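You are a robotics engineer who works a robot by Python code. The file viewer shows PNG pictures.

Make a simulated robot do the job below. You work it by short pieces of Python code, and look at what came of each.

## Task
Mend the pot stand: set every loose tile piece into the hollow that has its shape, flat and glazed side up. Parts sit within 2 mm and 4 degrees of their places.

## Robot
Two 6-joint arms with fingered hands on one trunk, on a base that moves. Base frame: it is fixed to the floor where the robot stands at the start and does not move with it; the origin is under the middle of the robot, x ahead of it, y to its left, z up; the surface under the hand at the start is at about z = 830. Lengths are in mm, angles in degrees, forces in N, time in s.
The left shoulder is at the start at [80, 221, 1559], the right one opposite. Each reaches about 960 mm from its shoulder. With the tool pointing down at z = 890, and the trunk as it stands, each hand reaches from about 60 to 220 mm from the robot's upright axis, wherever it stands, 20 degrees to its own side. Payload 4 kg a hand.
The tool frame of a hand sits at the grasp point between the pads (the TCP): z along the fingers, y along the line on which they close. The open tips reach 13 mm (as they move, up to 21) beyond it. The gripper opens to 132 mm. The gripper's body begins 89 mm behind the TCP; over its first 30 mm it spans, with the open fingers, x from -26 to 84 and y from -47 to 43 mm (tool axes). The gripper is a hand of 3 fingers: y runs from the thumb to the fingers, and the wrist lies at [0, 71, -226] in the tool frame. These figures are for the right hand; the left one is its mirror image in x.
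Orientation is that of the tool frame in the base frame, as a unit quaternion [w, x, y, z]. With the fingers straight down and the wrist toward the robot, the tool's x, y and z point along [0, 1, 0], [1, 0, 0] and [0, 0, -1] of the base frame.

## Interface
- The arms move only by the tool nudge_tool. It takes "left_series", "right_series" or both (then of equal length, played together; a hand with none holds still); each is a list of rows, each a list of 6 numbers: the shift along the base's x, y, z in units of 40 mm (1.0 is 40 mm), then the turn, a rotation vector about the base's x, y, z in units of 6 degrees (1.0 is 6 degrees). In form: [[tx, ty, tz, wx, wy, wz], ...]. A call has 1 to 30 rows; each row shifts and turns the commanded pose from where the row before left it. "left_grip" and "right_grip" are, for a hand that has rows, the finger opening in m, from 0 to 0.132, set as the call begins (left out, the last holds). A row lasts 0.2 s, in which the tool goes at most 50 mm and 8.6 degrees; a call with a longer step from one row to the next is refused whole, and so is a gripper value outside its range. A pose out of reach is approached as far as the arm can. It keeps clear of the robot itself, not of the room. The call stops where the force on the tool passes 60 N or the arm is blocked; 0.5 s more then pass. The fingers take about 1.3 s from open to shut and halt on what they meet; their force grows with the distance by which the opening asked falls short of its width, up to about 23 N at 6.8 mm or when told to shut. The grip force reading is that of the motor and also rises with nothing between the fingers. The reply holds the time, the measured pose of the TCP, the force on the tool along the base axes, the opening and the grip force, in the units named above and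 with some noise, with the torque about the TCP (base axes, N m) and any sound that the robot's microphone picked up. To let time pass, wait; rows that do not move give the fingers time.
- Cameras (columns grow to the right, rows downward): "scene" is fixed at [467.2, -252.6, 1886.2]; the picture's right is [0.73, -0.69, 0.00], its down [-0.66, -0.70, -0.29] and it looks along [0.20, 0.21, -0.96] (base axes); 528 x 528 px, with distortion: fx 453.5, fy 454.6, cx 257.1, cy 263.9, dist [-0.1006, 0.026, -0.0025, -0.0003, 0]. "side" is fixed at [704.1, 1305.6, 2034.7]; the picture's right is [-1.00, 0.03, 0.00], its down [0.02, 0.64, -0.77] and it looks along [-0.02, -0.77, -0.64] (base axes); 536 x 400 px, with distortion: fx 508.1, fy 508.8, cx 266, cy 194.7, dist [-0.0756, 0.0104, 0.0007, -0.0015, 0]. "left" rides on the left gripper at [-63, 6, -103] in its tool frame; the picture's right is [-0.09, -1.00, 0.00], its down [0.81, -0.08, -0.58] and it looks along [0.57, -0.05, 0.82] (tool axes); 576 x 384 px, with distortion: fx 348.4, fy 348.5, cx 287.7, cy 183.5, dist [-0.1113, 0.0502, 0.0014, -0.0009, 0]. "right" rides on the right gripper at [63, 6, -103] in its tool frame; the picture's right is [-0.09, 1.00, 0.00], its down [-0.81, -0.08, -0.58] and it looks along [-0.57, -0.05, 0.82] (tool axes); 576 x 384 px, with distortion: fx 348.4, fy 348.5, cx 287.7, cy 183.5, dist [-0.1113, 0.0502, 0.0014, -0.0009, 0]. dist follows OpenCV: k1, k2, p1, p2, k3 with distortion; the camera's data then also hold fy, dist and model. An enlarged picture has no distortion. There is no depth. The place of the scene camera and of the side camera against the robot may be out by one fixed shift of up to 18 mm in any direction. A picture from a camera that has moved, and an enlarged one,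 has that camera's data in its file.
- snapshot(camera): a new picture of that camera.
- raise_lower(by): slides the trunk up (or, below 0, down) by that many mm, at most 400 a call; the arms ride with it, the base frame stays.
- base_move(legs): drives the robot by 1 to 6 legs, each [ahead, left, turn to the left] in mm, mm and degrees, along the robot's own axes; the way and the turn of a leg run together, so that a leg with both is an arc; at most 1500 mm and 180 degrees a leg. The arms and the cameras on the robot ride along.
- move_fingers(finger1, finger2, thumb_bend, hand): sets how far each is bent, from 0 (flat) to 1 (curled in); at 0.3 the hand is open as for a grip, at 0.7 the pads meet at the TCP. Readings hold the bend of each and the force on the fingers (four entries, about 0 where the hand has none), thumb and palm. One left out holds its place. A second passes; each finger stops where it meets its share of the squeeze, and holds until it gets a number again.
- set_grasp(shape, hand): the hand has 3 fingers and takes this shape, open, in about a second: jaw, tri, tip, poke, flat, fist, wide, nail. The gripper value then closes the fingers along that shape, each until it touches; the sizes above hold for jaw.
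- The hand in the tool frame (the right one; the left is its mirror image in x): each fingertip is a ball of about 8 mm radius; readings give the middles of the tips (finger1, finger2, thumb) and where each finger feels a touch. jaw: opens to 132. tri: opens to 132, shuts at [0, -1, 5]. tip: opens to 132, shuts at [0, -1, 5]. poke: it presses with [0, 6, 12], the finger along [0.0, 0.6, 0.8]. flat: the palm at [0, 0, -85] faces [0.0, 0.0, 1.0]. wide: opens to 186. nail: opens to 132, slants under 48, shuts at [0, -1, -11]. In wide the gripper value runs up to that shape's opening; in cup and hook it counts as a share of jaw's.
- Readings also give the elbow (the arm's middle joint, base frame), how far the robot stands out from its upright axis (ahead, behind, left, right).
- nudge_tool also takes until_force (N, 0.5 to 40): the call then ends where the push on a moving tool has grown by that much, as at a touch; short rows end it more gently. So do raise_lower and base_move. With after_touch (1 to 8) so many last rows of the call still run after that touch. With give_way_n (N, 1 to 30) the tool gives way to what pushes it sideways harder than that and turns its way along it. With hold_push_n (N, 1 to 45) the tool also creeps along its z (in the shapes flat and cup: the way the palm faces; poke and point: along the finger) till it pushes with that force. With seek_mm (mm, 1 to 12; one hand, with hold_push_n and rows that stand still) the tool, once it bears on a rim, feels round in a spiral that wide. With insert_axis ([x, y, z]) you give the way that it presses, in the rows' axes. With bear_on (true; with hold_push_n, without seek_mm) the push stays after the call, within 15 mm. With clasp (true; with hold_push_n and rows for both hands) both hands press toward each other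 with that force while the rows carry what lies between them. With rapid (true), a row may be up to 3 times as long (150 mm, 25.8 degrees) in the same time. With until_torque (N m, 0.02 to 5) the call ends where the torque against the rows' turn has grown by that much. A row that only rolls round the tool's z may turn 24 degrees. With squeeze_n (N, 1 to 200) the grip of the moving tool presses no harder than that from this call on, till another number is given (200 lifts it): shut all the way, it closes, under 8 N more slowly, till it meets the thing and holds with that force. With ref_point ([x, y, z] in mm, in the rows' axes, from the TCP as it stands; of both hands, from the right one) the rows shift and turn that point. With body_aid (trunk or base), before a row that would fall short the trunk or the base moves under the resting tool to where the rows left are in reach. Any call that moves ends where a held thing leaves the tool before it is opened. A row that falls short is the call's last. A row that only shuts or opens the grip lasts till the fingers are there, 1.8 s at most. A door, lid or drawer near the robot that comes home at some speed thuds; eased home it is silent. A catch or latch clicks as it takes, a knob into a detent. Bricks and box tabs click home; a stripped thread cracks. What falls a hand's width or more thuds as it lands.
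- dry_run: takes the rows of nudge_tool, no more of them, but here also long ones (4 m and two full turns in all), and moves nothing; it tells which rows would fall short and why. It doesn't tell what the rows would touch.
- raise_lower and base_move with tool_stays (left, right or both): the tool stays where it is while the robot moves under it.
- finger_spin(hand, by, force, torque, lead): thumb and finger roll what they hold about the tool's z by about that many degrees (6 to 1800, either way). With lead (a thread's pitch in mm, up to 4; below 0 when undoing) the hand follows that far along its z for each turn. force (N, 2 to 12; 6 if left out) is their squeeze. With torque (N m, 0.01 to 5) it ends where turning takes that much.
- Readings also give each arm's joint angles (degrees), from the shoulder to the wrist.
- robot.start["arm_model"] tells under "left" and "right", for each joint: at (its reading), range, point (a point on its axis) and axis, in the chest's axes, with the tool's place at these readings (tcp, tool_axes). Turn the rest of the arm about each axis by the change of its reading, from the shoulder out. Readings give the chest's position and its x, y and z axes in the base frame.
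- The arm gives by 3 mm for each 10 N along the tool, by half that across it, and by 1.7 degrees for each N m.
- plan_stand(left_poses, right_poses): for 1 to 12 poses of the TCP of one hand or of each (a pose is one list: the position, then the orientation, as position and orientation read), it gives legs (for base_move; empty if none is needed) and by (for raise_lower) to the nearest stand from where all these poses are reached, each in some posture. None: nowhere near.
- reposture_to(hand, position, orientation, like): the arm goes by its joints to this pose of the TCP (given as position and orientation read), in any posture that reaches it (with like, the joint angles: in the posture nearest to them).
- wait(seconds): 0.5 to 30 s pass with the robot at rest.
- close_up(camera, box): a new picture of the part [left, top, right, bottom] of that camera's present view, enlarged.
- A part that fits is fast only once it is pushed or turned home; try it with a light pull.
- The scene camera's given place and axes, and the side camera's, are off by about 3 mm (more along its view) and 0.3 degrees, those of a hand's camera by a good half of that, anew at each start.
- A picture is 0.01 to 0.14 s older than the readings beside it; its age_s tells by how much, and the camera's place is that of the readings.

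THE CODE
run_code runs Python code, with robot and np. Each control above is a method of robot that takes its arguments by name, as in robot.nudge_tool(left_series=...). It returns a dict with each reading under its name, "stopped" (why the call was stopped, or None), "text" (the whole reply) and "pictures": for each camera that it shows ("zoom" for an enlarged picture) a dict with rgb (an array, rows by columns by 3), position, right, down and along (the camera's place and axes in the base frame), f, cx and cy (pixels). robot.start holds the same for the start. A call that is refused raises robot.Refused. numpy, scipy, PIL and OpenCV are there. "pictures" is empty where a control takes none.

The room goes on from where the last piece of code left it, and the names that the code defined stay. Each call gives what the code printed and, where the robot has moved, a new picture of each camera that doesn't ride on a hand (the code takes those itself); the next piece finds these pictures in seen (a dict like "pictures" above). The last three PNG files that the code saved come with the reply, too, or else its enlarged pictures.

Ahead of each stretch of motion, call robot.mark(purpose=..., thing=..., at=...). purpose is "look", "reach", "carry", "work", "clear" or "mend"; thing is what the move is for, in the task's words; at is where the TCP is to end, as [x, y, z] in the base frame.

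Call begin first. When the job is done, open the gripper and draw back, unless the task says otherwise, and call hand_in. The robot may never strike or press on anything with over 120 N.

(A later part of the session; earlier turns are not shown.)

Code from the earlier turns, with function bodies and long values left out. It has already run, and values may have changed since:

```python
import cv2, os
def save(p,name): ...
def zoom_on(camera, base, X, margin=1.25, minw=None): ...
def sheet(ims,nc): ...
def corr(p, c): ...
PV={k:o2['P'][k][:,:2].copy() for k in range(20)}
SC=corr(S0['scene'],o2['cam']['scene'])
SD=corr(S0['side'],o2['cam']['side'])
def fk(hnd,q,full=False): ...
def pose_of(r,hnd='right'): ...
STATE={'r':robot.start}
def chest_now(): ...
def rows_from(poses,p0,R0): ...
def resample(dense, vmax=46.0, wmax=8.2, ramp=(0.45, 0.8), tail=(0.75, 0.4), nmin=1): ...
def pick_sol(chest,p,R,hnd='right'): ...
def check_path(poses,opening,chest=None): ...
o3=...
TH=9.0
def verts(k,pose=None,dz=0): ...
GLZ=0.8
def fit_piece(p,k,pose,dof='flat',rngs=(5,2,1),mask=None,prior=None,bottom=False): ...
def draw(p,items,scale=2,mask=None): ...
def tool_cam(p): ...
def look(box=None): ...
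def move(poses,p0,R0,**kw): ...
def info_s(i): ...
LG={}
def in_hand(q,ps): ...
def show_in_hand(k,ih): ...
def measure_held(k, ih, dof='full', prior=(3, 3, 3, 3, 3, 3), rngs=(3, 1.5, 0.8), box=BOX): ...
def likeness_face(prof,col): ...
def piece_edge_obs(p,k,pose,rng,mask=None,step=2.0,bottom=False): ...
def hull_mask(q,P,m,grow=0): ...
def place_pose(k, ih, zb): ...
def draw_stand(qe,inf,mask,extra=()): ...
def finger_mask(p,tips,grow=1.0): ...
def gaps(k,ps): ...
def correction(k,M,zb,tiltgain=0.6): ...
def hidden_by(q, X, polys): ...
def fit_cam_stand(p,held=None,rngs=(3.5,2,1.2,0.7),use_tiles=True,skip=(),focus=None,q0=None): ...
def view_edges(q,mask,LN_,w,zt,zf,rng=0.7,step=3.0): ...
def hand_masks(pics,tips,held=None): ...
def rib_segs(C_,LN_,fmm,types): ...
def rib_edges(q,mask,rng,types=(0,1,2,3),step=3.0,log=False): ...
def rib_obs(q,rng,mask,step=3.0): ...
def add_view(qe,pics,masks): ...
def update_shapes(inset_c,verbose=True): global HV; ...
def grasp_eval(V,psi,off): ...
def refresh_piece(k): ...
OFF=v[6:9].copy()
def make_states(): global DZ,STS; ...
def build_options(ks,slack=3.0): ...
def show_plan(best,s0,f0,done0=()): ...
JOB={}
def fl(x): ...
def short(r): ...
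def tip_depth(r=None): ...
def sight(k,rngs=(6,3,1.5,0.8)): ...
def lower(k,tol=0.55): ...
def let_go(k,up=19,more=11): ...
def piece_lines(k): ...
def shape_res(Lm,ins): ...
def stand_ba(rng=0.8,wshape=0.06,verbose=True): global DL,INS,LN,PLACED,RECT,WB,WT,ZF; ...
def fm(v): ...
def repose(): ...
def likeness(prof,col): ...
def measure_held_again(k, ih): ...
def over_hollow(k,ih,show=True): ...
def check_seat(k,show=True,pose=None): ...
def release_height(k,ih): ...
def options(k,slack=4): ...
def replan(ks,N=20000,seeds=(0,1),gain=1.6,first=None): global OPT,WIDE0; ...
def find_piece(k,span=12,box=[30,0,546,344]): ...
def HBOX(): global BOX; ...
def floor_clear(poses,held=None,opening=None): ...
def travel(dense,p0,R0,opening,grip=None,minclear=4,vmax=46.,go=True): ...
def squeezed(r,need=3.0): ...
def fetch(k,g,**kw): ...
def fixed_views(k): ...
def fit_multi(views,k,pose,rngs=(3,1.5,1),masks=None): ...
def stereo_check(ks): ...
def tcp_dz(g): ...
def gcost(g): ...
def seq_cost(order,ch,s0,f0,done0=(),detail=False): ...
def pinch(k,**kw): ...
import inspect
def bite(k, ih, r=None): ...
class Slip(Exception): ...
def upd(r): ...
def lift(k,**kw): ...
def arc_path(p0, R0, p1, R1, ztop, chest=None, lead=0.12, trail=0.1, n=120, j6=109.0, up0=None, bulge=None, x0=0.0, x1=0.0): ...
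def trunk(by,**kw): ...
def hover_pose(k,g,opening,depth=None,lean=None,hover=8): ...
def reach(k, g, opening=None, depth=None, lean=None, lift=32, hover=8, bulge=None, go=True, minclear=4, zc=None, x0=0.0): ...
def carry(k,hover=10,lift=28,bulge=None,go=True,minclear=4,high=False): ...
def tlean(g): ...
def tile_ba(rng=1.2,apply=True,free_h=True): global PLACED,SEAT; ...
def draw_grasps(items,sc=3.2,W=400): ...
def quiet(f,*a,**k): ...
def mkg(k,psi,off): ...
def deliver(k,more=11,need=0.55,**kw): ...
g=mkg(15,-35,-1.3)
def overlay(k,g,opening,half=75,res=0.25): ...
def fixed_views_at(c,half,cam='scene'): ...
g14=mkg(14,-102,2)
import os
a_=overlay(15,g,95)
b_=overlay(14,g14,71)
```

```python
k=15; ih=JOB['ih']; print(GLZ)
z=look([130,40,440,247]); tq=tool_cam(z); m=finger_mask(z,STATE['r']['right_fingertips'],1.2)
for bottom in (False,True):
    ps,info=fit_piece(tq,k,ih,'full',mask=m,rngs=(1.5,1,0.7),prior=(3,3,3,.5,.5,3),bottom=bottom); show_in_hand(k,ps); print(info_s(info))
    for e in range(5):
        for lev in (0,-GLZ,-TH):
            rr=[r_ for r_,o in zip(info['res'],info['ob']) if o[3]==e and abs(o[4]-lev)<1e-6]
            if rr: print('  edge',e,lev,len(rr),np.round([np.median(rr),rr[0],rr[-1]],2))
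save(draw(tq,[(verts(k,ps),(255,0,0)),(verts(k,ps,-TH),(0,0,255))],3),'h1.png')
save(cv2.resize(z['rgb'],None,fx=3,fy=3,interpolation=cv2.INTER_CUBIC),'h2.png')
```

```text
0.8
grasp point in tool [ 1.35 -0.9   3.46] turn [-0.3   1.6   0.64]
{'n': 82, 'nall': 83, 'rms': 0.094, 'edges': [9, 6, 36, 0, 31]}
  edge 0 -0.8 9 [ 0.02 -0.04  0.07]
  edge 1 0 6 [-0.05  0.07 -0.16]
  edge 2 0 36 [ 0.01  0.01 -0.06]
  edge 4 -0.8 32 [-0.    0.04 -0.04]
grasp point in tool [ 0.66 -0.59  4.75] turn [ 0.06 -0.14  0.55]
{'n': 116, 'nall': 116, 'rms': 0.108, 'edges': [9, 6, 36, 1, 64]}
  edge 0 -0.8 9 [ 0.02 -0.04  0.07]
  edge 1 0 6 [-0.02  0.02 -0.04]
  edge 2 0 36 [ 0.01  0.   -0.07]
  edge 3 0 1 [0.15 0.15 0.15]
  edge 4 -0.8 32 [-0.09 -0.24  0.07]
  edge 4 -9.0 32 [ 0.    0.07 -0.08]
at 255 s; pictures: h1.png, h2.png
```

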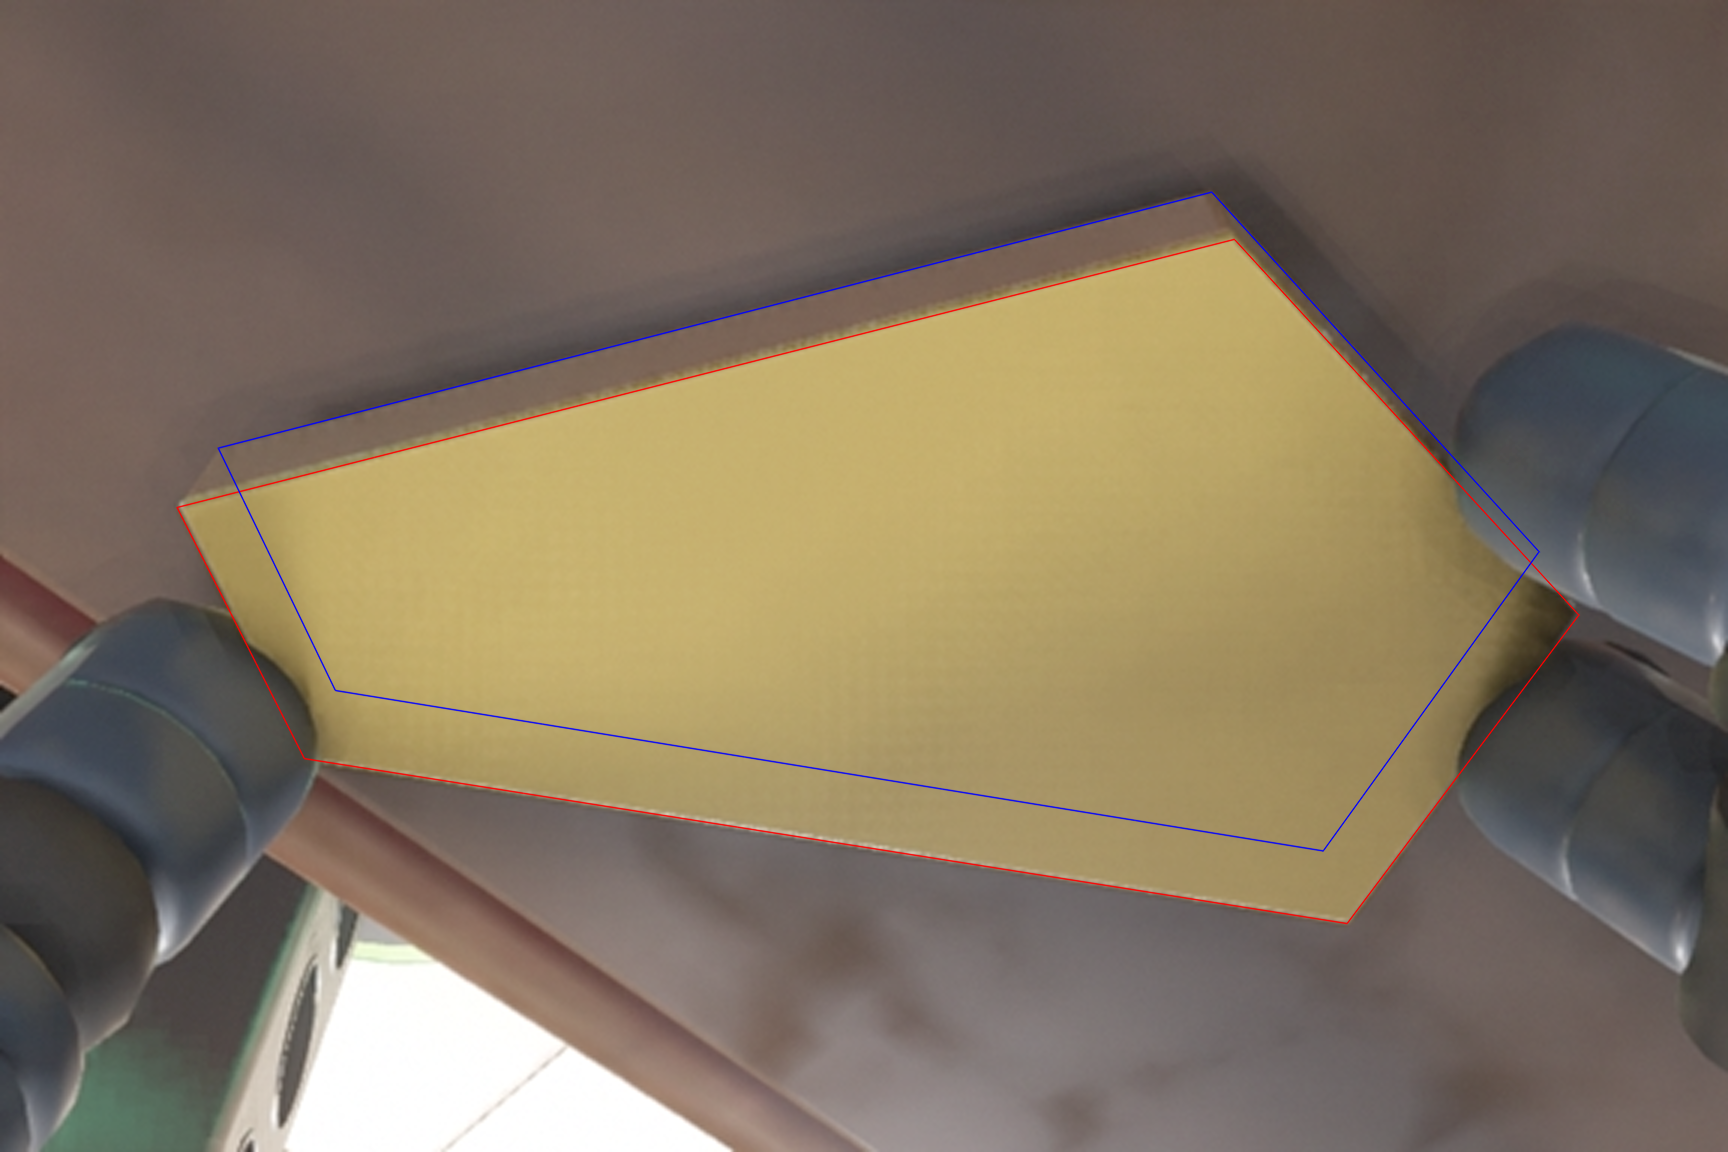

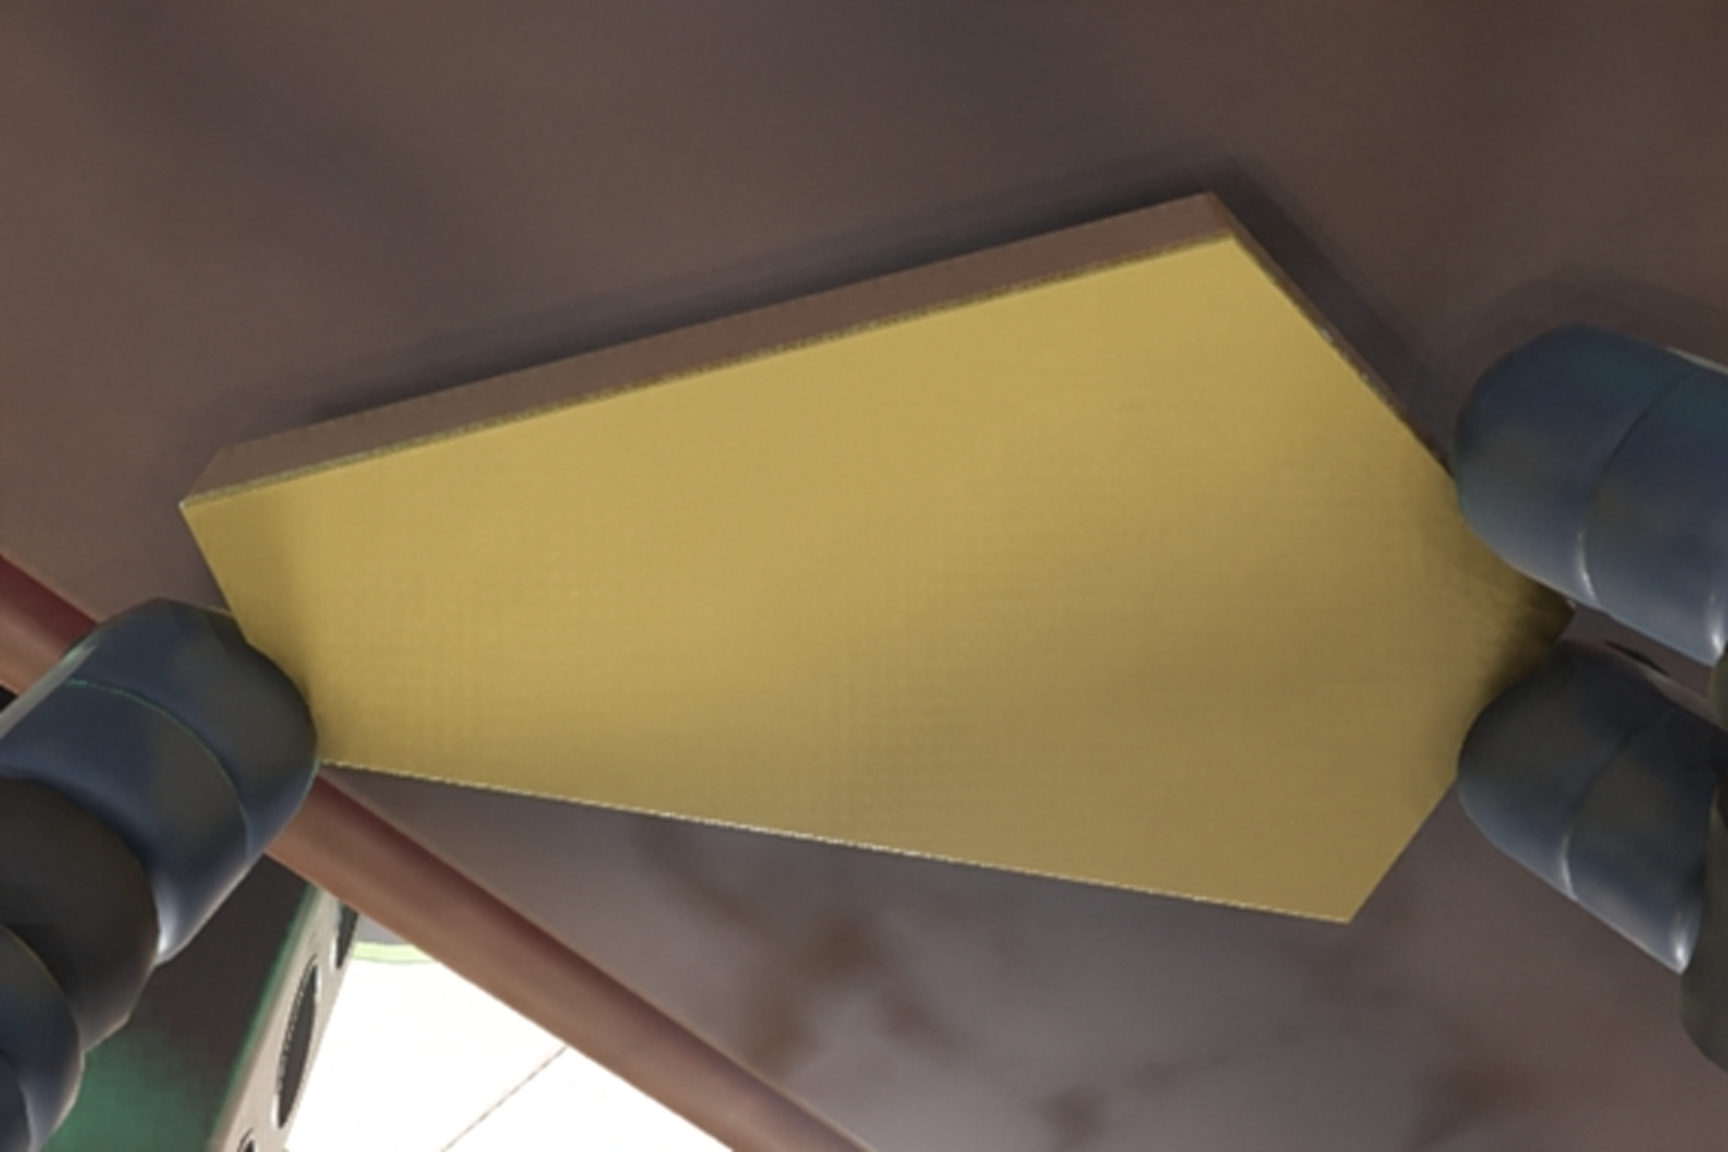

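```python
m2=m.copy(); m2[:200,:130]=False
ps,info=fit_piece(tq,k,ih,'full',mask=m2,rngs=(1.5,1,0.7),prior=(3,3,3,.3,.3,3),bottom=True); show_in_hand(k,ps); print(info_s(info))
def ih_at_depth(k,ih,zc,tq,m,sd=0.1):
    c=ih[1]@np.r_[LG[k]['c'],0]+ih[0]; d=c-tq['position']; t=ih[0]+d/d[2]*(zc-c[2])
    ps,info=fit_piece(tq,k,(t,ih[1]),'full',mask=m,rngs=(1.5,1,0.7),prior=(3,3,sd*0.3,.15,.15,3),bottom=True); show_in_hand(k,ps); print(info_s(info)); return ps
JOB['ih']=ih_at_depth(15,ps,5.6,tq,m2)
try:
    deliver(15,more=12,lift=32)
except AssertionError as e: print('ASSERT',e)
```

```text
grasp point in tool [ 0.66 -0.58  4.77] turn [ 0.04 -0.16  0.55]
{'n': 116, 'nall': 116, 'rms': 0.108, 'edges': [9, 5, 36, 2, 64]}
grasp point in tool [ 0.64 -0.57  4.8 ] turn [ 0.07 -0.21  0.56]
{'n': 117, 'nall': 117, 'rms': 0.107, 'edges': [9, 6, 36, 2, 64]}
 path {'n': 25, 'unreach': 0, 'margins': array([ 18.,  48.,  44., 124.,   8.,  18.]), 'clear': np.float64(176.8), 'tilt': np.float64(0.3)} heights [18, 29, 32, 33, 34, 34, 34, 34, 34, 34, 34, 26, 26, 26, 26, 26, 26, 26, 26, 26, 26, 25, 23, 17, 5]
 t 261.5  p [ 610.2 -390.1  876.7] yaw 145.0 [-0.3  0.8] F [-0.7, -0.1, -1.2] w 75.6 ff [2.3, 2.9, 4.7] tips [[12.3, 45.9, 5.3], [-12.2, 48.2, 4.9], [0.0, -46.7, 4.0]] [[7.2, 41.6, 5.3], [-8.0, 43.3, 4.8], [1.6, -39.6, 5.5]] [] chest z 1560.2
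   in hand [ 1.3 -0.   4.8] 109 114 0.026 | stand 560 376 331 0.122 [0.74 0.64 0.86] | over hollow [-1.6   1.32 12.56] [ 1.  -1.  -0.5] gaps [ 0.3 -0.5  1.5  3.6  1.9]
 release at 4.3 [0.3, 0.4, 4.3]
 t 262.3  p [ 610.9 -390.7  872.7] yaw 145.4 [-0.7  1.1] F [0.4, -0.9, -0.5] w 75.6 ff [2.3, 2.8, 4.6] tips [[12.3, 45.9, 5.3], [-12.2, 48.2, 4.9], [0.0, -46.7, 4.0]] [[6.5, 41.4, 5.1], [-7.8, 43.4, 5.2], [0.0, -39.6, 5.0]] [] chest z 1560.2
   in hand [ 1.3 -0.   4.8] 109 114 0.027 | stand 529 376 303 0.113 [1.16 1.13 0.91] | over hollow [-0.39  0.51  7.36] [ 0.5 -0.6 -0.1] gaps [1.4 1.  1.5 2.2 2. ]
 t 263.3  p [ 611.3 -391.1  868.7] yaw 145.4 [-0.6  1. ] F [0.1, -0.3, 1.6] w 75.5 ff [2.3, 3.0, 5.9] tips [[12.3, 45.9, 5.3], [-12.2, 48.2, 4.9], [0.0, -46.7, 4.0]] [[6.9, 41.1, 5.1], [-8.2, 43.0, 5.3], [-0.7, -42.1, 7.4]] [] chest z 1560.2
   in hand [ 1.3 -0.   4.8] 112 114 0.065 | stand 512 369 288 0.108 [-0.14  0.83  0.1 ] | over hollow [0.25 0.16 3.95] [ 0.5 -0.7 -0.1] gaps [2.  1.5 1.1 1.4 1.9]
least gap 1.14
 t 265.5  p [ 612.7 -391.5  887.1] yaw 145.4 [-0.6  1. ] F [0.2, -0.5, -1.0] w 89.6 ff [0.0, 0.1, 0.0] tips [[12.1, 52.8, 4.2], [-11.3, 53.9, 4.6], [-0.2, -55.1, 4.0]]  [] chest z 1560.2
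  stand 680 448 391 0.118 | free fit corner heights [-0.4 -0.2 -0.2 -0.4 -0.5] {'n': 105, 'nall': 105, 'rms': 0.027, 'edges': [16, 13, 36, 8, 32]}
  flat fit [0.16 0.32] 0.45 gaps [1.61 1.35 1.01 1.49 1.83] 105 105 0.057 SEATED
at 266 s; pictures: scene, side, over.png, seat.png
```

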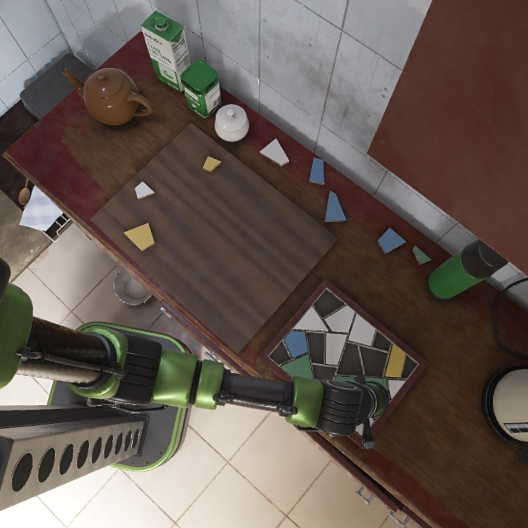

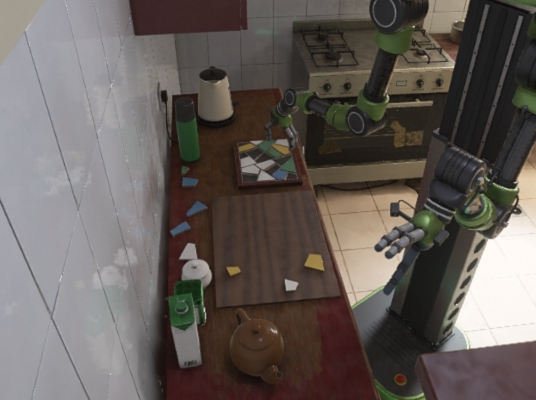

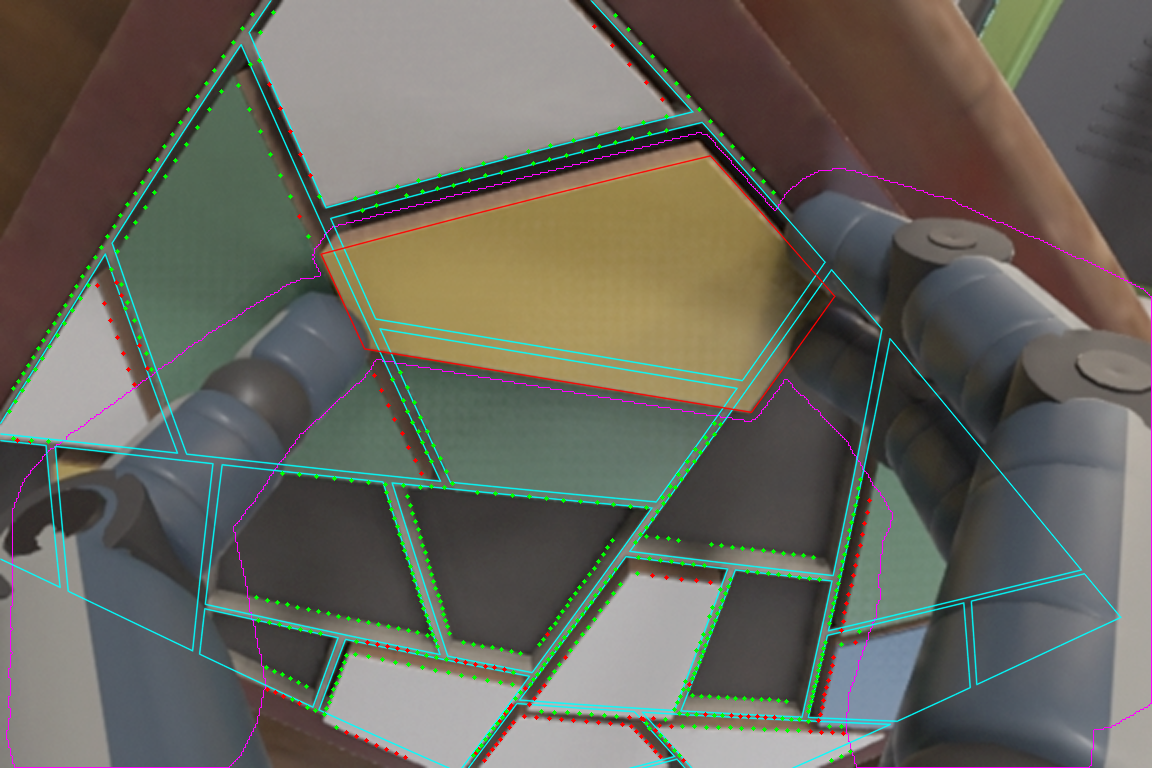

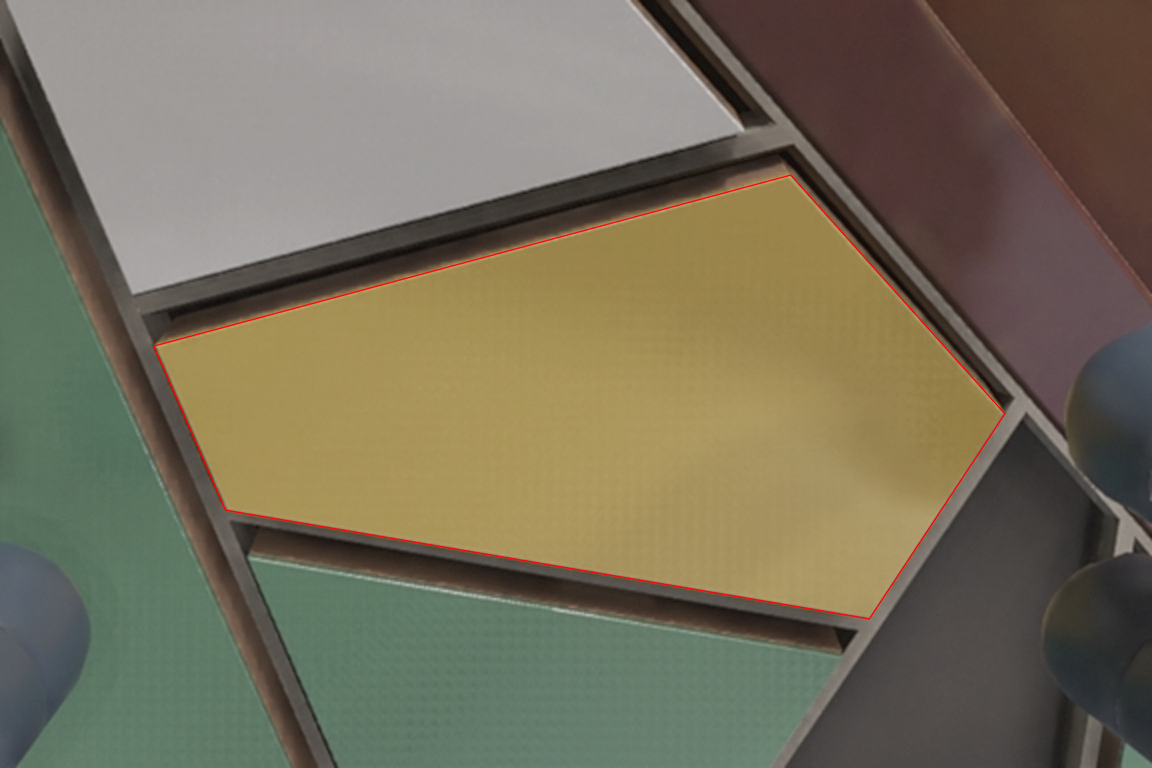

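```python
g=g14
try:
    ok=fetch(14,g,opening=70); print(ok)
except AssertionError as e: print('ASSERT',e)
```

```text
path {'n': 17, 'unreach': 0, 'margins': array([ 20.,  38.,  39., 132.,  60.,  18.]), 'clear': np.float64(193.6), 'tilt': np.float64(1.2)} heights [20, 20, 20, 20, 20, 20, 28, 28, 28, 28, 28, 28, 28, 27, 25, 18, 6]
 t 268.7  p [572.2 -73.8 892.7] yaw -155.8 [-1. -0.] F [0.5, -1.2, -0.8] w 69.7 ff [0.0, 0.0, 0.0] tips [[11.8, 44.3, 5.7], [-11.5, 43.8, 5.1], [-0.5, -44.5, 4.1]]  [] chest z 1559.8
 piece moved by [0. 0. 0.] 0.0 {'n': 0, 'rms': 9, 'edges': 0}
LOOK
False
at 269 s; pictures: scene, side, sight.png
```

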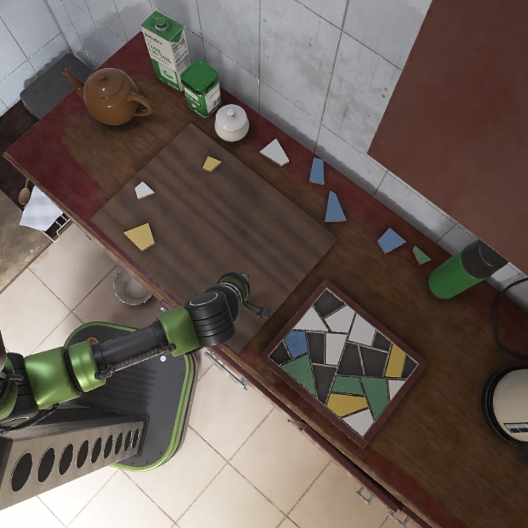

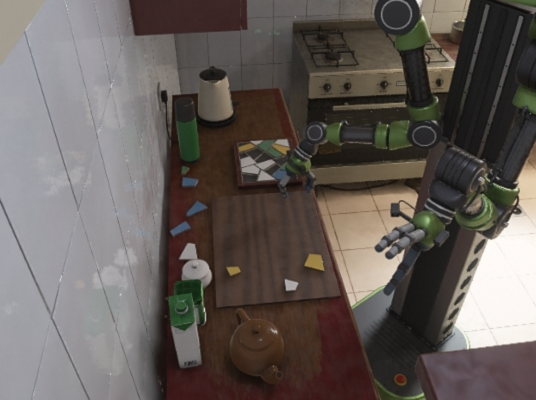

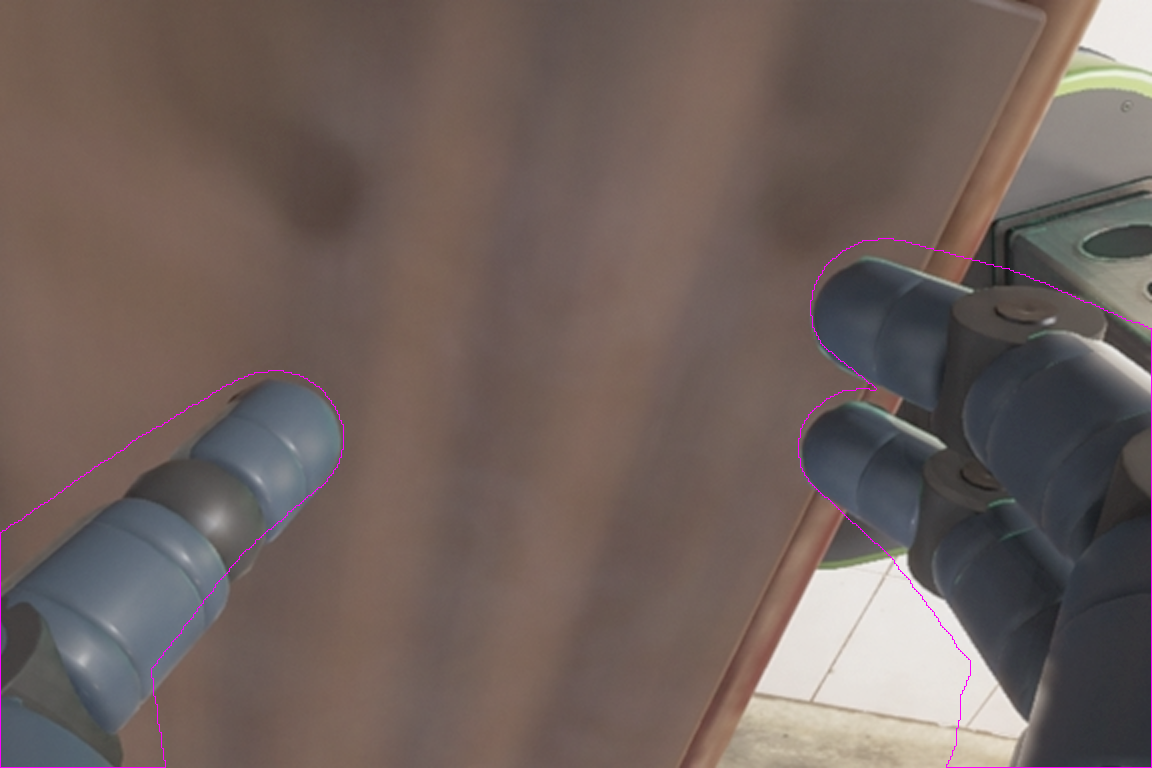

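```python
print(STATE['r']['text'])
```

```text
t: 268.7
left_position: [467.5, 678.2, 1314.4]
left_orientation: [0.245, 0.337, 0.731, 0.54]
left_force: [0.2, 0.1, 0.6]
left_wrist_torque: [0.03, -0.01, 0.01]
left_gripper_width: 132.0
left_finger_force: 0.0
left_shape: jaw
left_bend: [0.3, 0.3, 0.3]
left_finger forces: [0.0, 0.1, 0.0, 0.0, 0.0, 0.1]
left_fingertips: [[-11.7, 72.9, 4.7], [12.2, 73.4, 4.9], [-0.1, -75.0, 4.1]]
left_joint angles: [5.1, 10.1, 0.0, 133.1, -0.2, -110.2, -0.3]
left_elbow: [141.8, 393.6, 1198.7]
right_position: [572.2, -73.8, 892.7]
right_orientation: [0.007, 0.839, -0.543, 0.005]
right_force: [0.5, -1.2, -0.8]
right_wrist_torque: [0.01, 0.01, 0.03]
right_gripper_width: 69.7
right_finger_force: 0.0
right_shape: jaw
right_bend: [0.48, 0.49, 0.49]
right_finger forces: [0.0, 0.0, 0.0, 0.1, 0.0, 0.0]
right_fingertips: [[11.8, 44.3, 5.7], [-11.5, 43.8, 5.1], [-0.5, -44.5, 4.1]]
right_joint angles: [56.2, -26.7, 0.0, 108.0, 32.5, -54.9, 122.2]
right_elbow: [191.9, 14.4, 1209.2]
right hand out of reach, approached as far as the arm can: row 9 (row 9: the arm would meet the robot's body; short by 15.0 mm and 3.0 degrees)
right joints allow a turn about the tool's z of: [0.0, -90.0]
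trunk travel left (down, up): [-812.0, 28.0]
robot x, y, heading: [124.8, 100.3, 35.8]
stands out: [650.0, 290.0, 299.0, 488.0]
chest position: [128.0, 103.1, 1559.8]
chest axes: [[0.8118, 0.5839, -0.0013], [-0.5839, 0.8118, -0.0001], [0.001, 0.0008, 1.0]]
at 269 s; pictures: none, as the robot has not moved
```

```python
def dry(poses,p0,R0):
    t=robot.dry_run(right_series=rows_from(poses,p0,R0))['text']; return t.startswith('every row is in reach'),t.split('\nright fingertips')[0]
def elbow_of(chest,p,R):
    q,m=pick_sol(chest,p,R)
    if q is None: return None
    return np.round(fk('right',q,True)[2][2]),np.round(q)
ch=chest_now(); p0,R0=pose_of(STATE['r']); print(elbow_of(ch,p0,R0))
for psi,off in ((-102,2),(80,0),(84,0)):
    g=grasp_eval(PV[14],psi,off); pg,Rg,_=hover_pose(14,g,70)
    for dz in (-28,0,60,120,180,250):
        p1=pg+OFF+[0,0,17+dz]; poses=resample(arc_path(p0,R0,p1,Rg,max(p0[2],p1[2]),bulge=(80,0)),vmax=100,wmax=15)
        print(psi,dz,elbow_of(ch,p1,Rg),dry(poses,p0,R0)[1][:230])
```

```text
(array([  -1., -113., -353.]), array([ 55., -26., 108.,  32., -54., 124.]))
-102 -28 (array([  22., -227., -373.]), array([ -6., -14.,  90.,  32., -46., 128.])) right hand would fall short: row 1, 2, 3, 4, 5, 6 (row 1: the arm would meet the robot's body; short by 38.0 mm and 5.0 degrees; another posture of the arm reaches the last pose; with body_aid the robot looks for a place from whic
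-102 0 (array([  14., -227., -372.]), array([ -6., -15.,  96.,  29., -50., 131.])) right hand would fall short: row 1, 2, 3, 4, 5, 6 (row 1: the arm would meet the robot's body; short by 36.0 mm and 5.0 degrees; another posture of the arm reaches the last pose; with body_aid the robot looks for a place from whic
-102 60 (array([   3., -229., -370.]), array([ -6., -17., 107.,  26., -59., 137.])) right hand would fall short: row 1, 2, 3, 4, 5, 6 (row 1: the arm would meet the robot's body; short by 32.0 mm and 2.0 degrees; another posture of the arm reaches the last pose; with body_aid the robot looks for a place from whic
-102 120 (array([   2., -229., -369.]), array([ -6., -17., 117.,  24., -68., 141.])) right hand would fall short: row 1, 2, 3, 4, 5, 6, 7 (row 1: the arm would meet the robot's body; short by 27.0 mm and 0.0 degrees; another posture of the arm reaches the last pose; with body_aid the robot looks for a place from w
-102 180 (array([  12., -228., -371.]), array([ -6., -16., 126.,  23., -78., 146.])) right hand would fall short: row 1, 2, 3, 4, 5, 6, 7 (row 1: the arm would meet the robot's body; short by 33.0 mm and 0.0 degrees; another posture of the arm reaches the last pose; with body_aid the robot looks for a place from w
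-102 250 (array([  40., -225., -375.]), array([ -6., -11., 135.,  22., -90., 151.])) right hand would fall short: row 1, 2, 3, 4, 5, 6, 7, 8 (row 1: the arm would meet the robot's body; short by 30.0 mm and 0.0 degrees; another posture of the arm reaches the last pose; with body_aid the robot looks for a place fro
80 -28 (array([ 140., -199., -370.]), array([ -19.,    5.,   71.,  -17., -112.,  -27.])) every row is in reach
80 0 (array([ 131., -202., -372.]), array([ -19.,    3.,   77.,  -18., -117.,  -28.])) every row is in reach
80 60 (array([ 120., -206., -373.]), array([ -19.,    1.,   90.,  -20., -127.,  -32.])) right hand would fall short: row 1, 2, 19, 20 (row 1: the arm would meet the robot's body; short by 23.0 mm and 3.0 degrees; no clear posture reaches the last pose from here; it does with the base 141.0 mm ahead and 141.0 to the l
80 120 (array([ 120., -206., -373.]), array([ -19.,    1.,  100.,  -23., -136.,  -37.])) right hand would fall short: row 1, 2, 3, 4, 5, 19, 20, 21 (row 1: the arm would meet the robot's body; short by 35.0 mm and 0.0 degrees; no clear posture reaches the last pose from here; it does with the base 0.0 mm ahead and 300
80 180 (array([ 130., -202., -372.]), array([ -19.,    3.,  108.,  -28., -145.,  -44.])) right hand would fall short: row 1, 2, 3, 4, 5, 6, 7, 8, 9, 10, 11, 12, 13, 14, 15, 16, 17, 18, 19, 20, 21, 22 (row 1: the arm would meet the robot's body; short by 35.0 mm and 0.0 degrees; no clear posture reaches the last pose f
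80 250 (array([ 153., -194., -367.]), array([ -19.,    7.,  116.,  -40., -155.,  -57.])) right hand would fall short: row 1, 2, 3, 4, 5, 6, 7, 8, 9, 10, 11, 12, 13, 14, 15, 16, 17, 18, 19, 20, 21, 22, 23, 24, 25 (row 1: the arm would meet the robot's body; short by 34.0 mm and 0.0 degrees; no clear posture reaches the
84 -28 (array([ 138., -199., -370.]), array([ -20.,    4.,   71.,  -19., -111.,  -30.])) every row is in reach
84 0 (array([ 129., -202., -372.]), array([ -20.,    3.,   78.,  -20., -116.,  -32.])) every row is in reach
84 60 (array([ 118., -206., -374.]), array([ -20.,    1.,   90.,  -22., -125.,  -36.])) right hand would fall short: row 1, 2, 19, 20 (row 1: the arm would meet the robot's body; short by 23.0 mm and 3.0 degrees; no clear posture reaches the last pose from here; it does with the base 141.0 mm ahead and 141.0 to the l
84 120 (array([ 118., -206., -374.]), array([ -20.,    1.,  100.,  -26., -135.,  -41.])) right hand would fall short: row 1, 2, 3, 4, 5, 19, 20, 21 (row 1: the arm would meet the robot's body; short by 35.0 mm and 0.0 degrees; no clear posture reaches the last pose from here; it does with the base 0.0 mm ahead and 300
84 180 (array([ 128., -202., -372.]), array([ -20.,    3.,  108.,  -31., -143.,  -49.])) right hand would fall short: row 1, 2, 3, 4, 5, 6, 7, 8, 9, 10, 11, 12, 13, 14, 15, 16, 17, 18, 19, 20, 21, 22, 23 (row 1: the arm would meet the robot's body; short by 34.0 mm and 0.0 degrees; no clear posture reaches the last po
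84 250 (array([ 151., -194., -368.]), array([ -20.,    6.,  116.,  -42., -153.,  -62.])) right hand would fall short: row 1, 2, 3, 4, 5, 6, 7, 8, 9, 10, 11, 12, 13, 14, 15, 16, 17, 18, 19, 20, 21, 22, 23, 24, 25 (row 1: the arm would meet the robot's body; short by 35.0 mm and 0.0 degrees; no clear posture reaches the
at 269 s; pictures: scene, side
```

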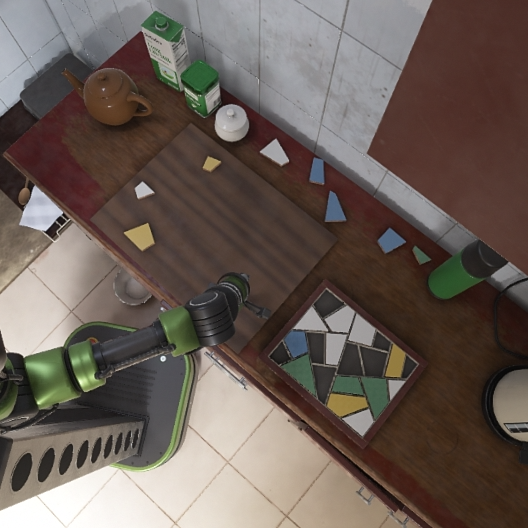

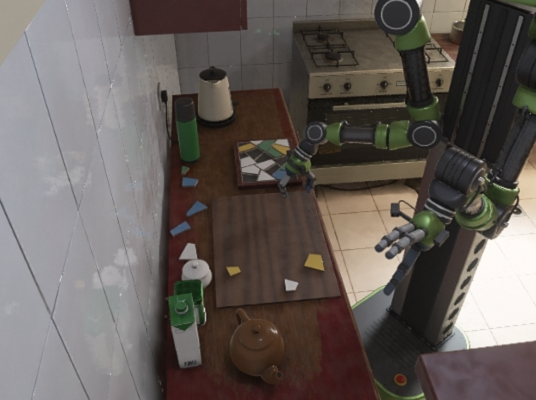

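```python
def travel(dense,p0,R0,opening,grip=None,minclear=4,vmax=46.,go=True):
    poses=resample(dense,vmax=vmax,tail=(0.7,0.3)); ck=check_path(poses,opening)
    fc=floor_clear(poses,JOB['k'] if grip is None else None,grip); print(' path',ck,'heights',fc)
    assert ck['unreach']==0 and ck['margins'].min()>=0.5 and ck['clear']>minclear and min(fc[1:])>=4, 'path not good'
    rows=rows_from(poses,p0,R0); kw={}
    if len(rows)>29:
        for wm in (9.,10.,11.,12.,13.,14.):
            poses=resample(dense,vmax=vmax,wmax=wm,ramp=(0.35,0.65,0.85),tail=(0.8,0.5,0.22))
            if len(poses)<=29: break
        rows=rows_from(poses,p0,R0); kw['rapid']=True; print(' rapid',wm,len(rows))
    rows.append([0.]*6); t=robot.dry_run(right_series=rows)['text']
    assert t.startswith('every row is in reach'), t[:200]
    if not go: return 'clear'
    if grip is not None: kw['right_grip']=float(grip)/1000
    r=upd(robot.nudge_tool(right_series=rows,**kw)); short(r)
    assert 'out of reach' not in r['text'] and not r['stopped'], 'fell short'
    return r
g=g14
for b in (90,110,130,160,200):
    try: print(b,reach(14,g,opening=70,lean=tlean(g),bulge=(b,0),go=False)); break
    except AssertionError as e: print(b,'ASSERT',str(e)[:120])
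else: b=None
if b:
    try: ok=fetch(14,g,opening=70,bulge=(b,0)); print(ok)
    except AssertionError as e: print('ASSERT',e)
```

```text
path {'n': 10, 'unreach': 0, 'margins': array([ 56.,  41.,  40., 133.,  58.,  40.]), 'clear': np.float64(211.0), 'tilt': np.float64(1.0)} heights [28, 28, 28, 28, 28, 28, 28, 27, 19, 6]
90 ASSERT right hand would fall short: row 1, 2, 3, 4, 5, 6, 7, 8, 9, 10 (row 1: the arm would meet the robot's body; short by 16.
 path {'n': 11, 'unreach': 0, 'margins': array([ 56.,  41.,  40., 133.,  57.,  40.]), 'clear': np.float64(193.1), 'tilt': np.float64(1.0)} heights [28, 28, 28, 28, 28, 28, 28, 28, 26, 18, 6]
110 ASSERT right hand would fall short: row 1, 2, 3, 4, 5, 6, 7, 8, 9, 10, 11 (row 1: the arm would meet the robot's body; short by
 path {'n': 11, 'unreach': 0, 'margins': array([ 56.,  41.,  41., 133.,  57.,  40.]), 'clear': np.float64(177.8), 'tilt': np.float64(1.0)} heights [28, 28, 28, 28, 28, 28, 28, 28, 26, 18, 6]
130 ASSERT right hand would fall short: row 1 (row 1: the arm would meet the robot's body; short by 14.0 mm and 1.0 degrees; anothe
 path {'n': 12, 'unreach': 0, 'margins': array([ 56.,  42.,  41., 133.,  56.,  40.]), 'clear': np.float64(157.1), 'tilt': np.float64(1.0)} heights [28, 28, 28, 28, 28, 28, 28, 28, 28, 26, 18, 6]
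160 clear
 path {'n': 12, 'unreach': 0, 'margins': array([ 56.,  42.,  41., 133.,  56.,  40.]), 'clear': np.float64(157.1), 'tilt': np.float64(1.0)} heights [28, 28, 28, 28, 28, 28, 28, 28, 28, 26, 18, 6]
 t 271.6  p [531.4 219.1 869. ] yaw -101.9 [-0.7  0.3] F [-0.4, -0.5, 0.0] w 69.7 ff [0.0, 0.0, 0.1] tips [[11.8, 44.3, 5.7], [-11.5, 43.8, 5.1], [-0.5, -44.5, 4.1]]  [] chest z 1559.5
 piece moved by [ 0.2  0.5 -1.2] -0.0 {'n': 131, 'nall': 131, 'rms': 0.047, 'edges': [52, 16, 32, 31]}
 down [ -1.   -0.8 -16.8]
 t 274.0 STOP stopped in row 9 (right hand): the force on the tool changed by as muc p [531.3 217.8 852. ] yaw -102.1 [-0.5  0.3] F [0.6, -0.3, -0.7] w 69.4 ff [0.0, 0.0, 0.0] tips [[11.4, 43.2, 5.1], [-11.5, 43.8, 5.1], [-0.5, -44.5, 4.1]]  [] chest z 1559.4
 t 275.5  p [531.4 218.  852. ] yaw -102.0 [-0.4  0.3] F [-0.9, 0.4, 1.6] w 55.8 ff [2.0, 2.2, 5.6] tips [[12.5, 35.1, 5.3], [-12.2, 35.8, 5.2], [-0.7, -37.4, 4.3]] [[10.9, 27.8, 4.8], [-12.5, 29.1, 5.1], [0.0, -31.4, 6.9]] [] chest z 1559.5
grasp point in tool [ 0.21 -1.13  5.69] turn [0.43 0.02 0.12]
   {'n': 110, 'nall': 110, 'rms': 0.06, 'edges': [52, 5, 32, 21]} grip force 4.9
 bite at the pinch [0.6 0.7 1.2]
 t 276.4  p [531.4 217.8 863.6] yaw -101.9 [-0.8  0.4] F [-1.2, 1.5, 0.3] w 55.0 ff [2.1, 2.5, 4.5] tips [[12.5, 35.1, 5.3], [-12.2, 35.8, 5.2], [-0.7, -37.4, 4.3]] [[10.0, 28.7, 4.8], [-12.3, 30.6, 5.7], [-0.6, -29.8, 4.7]] [] chest z 1559.5
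grasp point in tool [ 0.17 -1.02  5.98] turn [0.48 1.08 0.05]
   {'n': 110, 'nall': 110, 'rms': 0.059, 'edges': [52, 4, 31, 23]}
 bite [0.7 1.3 1.4]
lift ok True
True
at 276 s; pictures: scene, side, sight.png, held.png
```

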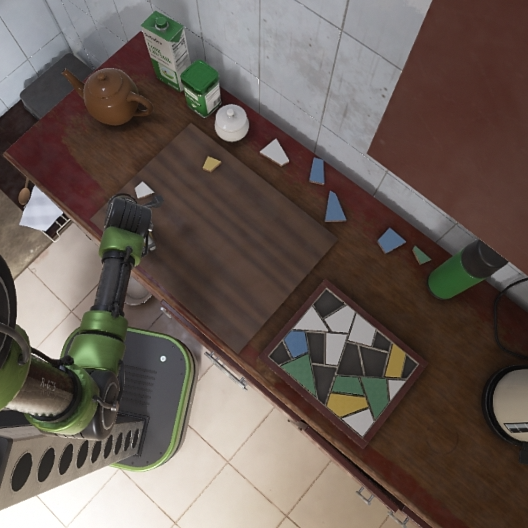

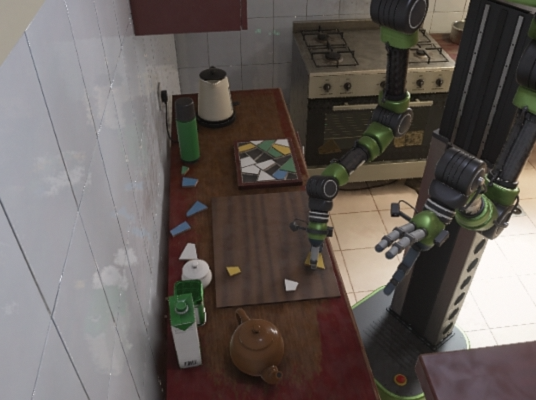

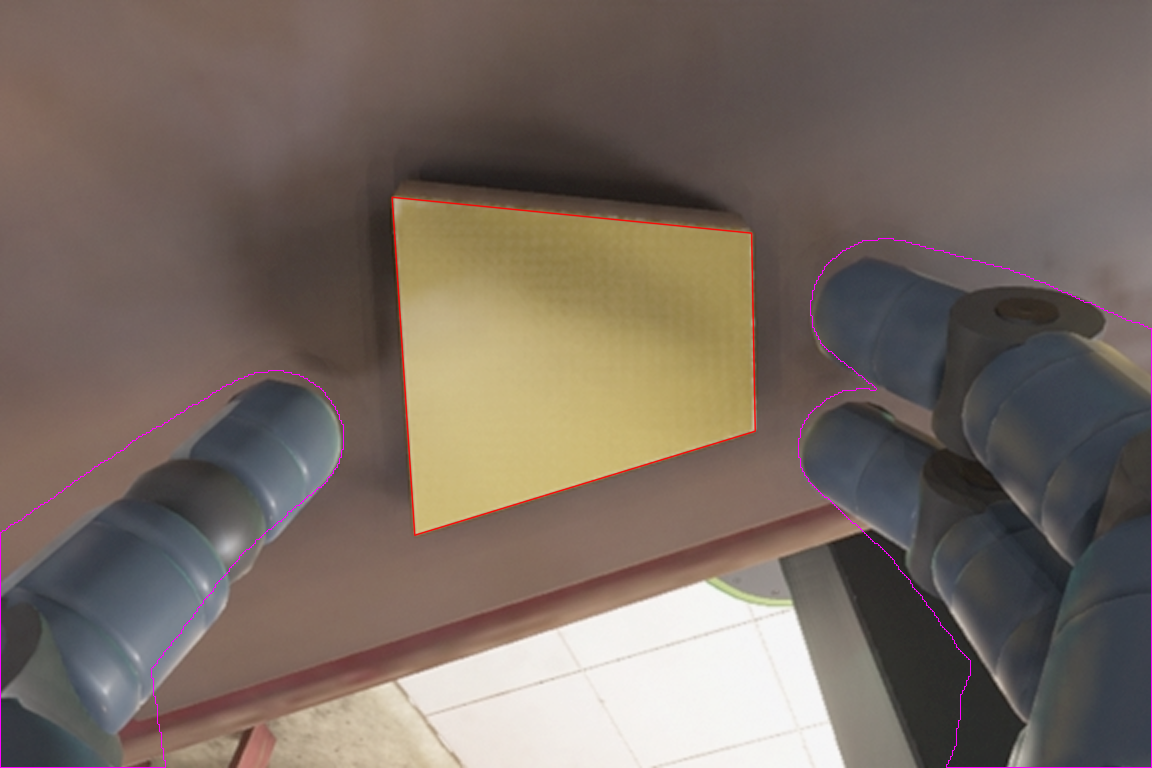

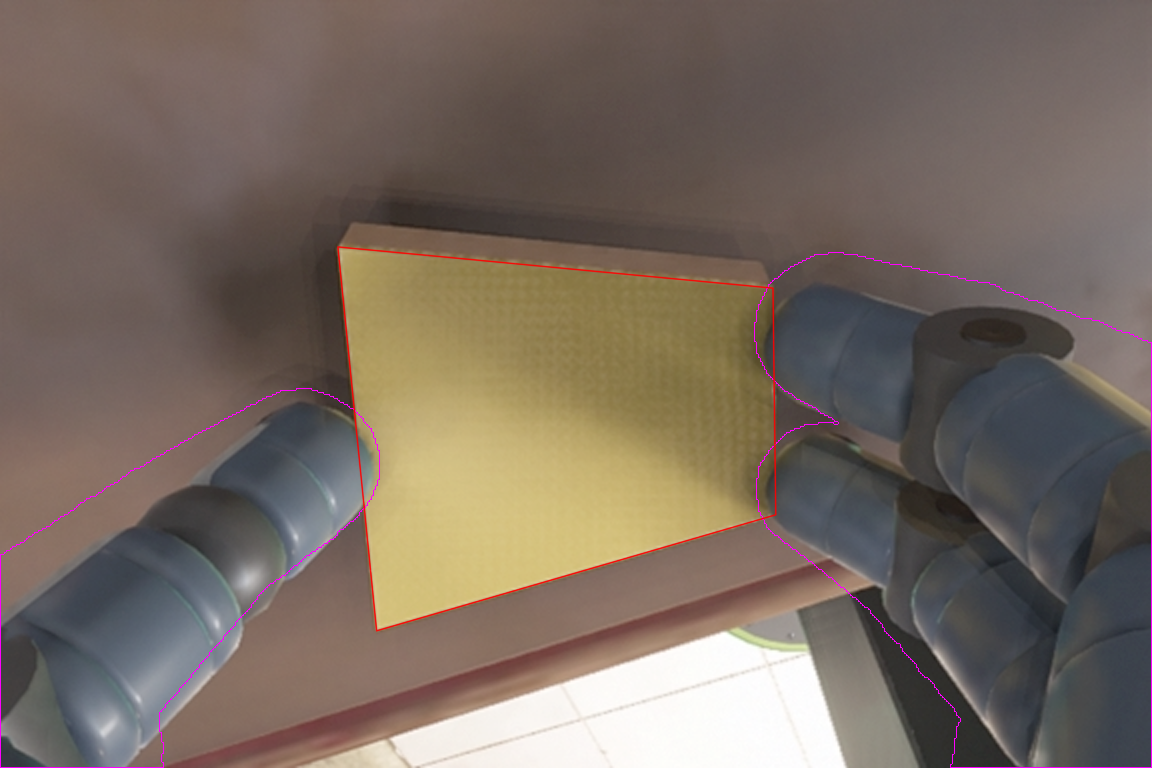

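```python
def first_clear(f,bs,**kw):
    for b in bs:
        try: quiet(f,bulge=b,go=False,**kw); return b
        except AssertionError as e: print(b,'no:',str(e)[:110])
    raise AssertionError('no clear path')
try:
    b=first_clear(lambda **kw:carry(14,hover=11,lift=30,**kw),[(0,0),(40,0),(80,0),(120,0)])
    deliver(14,more=11,lift=30,bulge=b)
except AssertionError as e: print('ASSERT',e)
```

```text
path {'n': 16, 'unreach': 0, 'margins': array([ 23.,  45.,  42., 123.,  30.,  40.]), 'clear': np.float64(92.8), 'tilt': np.float64(1.2)} heights [19, 30, 33, 33, 33, 33, 33, 33, 33, 26, 26, 26, 25, 23, 18, 6]
 t 280.2 STOP stopped in row 17 (right hand): the held thing left the tool; the comm p [ 712.3 -360.9  889.7] yaw -140.3 [0.7 1. ] F [0.4, -0.4, 0.4] w 36.0 ff [0.1, 0.0, 0.0] tips [[12.1, 25.7, 4.6], [-12.3, 26.1, 5.4], [-0.2, -27.2, 4.1]]  [] chest z 1559.8
Traceback (most recent call last):
  File "code98", line 2, in deliver
    kw.setdefault('hover',11); carry(k,**kw); gm=lower(k); print('least gap',round(gm,2))
                               ~~~~~^^^^^^^^
  File "code89", line 47, in carry
    return travel(arc_path(p0,R0,p1,R1,zt,bulge=bulge,x0=x0),p0,R0,LG[k]['w'],go=go,minclear=minclear)
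  File "code108", line 15, in travel
    r=upd(robot.nudge_tool(right_series=rows,**kw)); short(r)
  File "code81", line 12, in upd
    if r.get('stopped') and 'left the tool' in r['stopped']: short(r); raise Slip(r['stopped'])
                                                                       ^^^^^^^^^^^^^^^^^^^^^^^^
Slip: stopped in row 17 (right hand): the held thing left the tool; the commanded pose is now the measured one
at 280 s; pictures: scene, side
```

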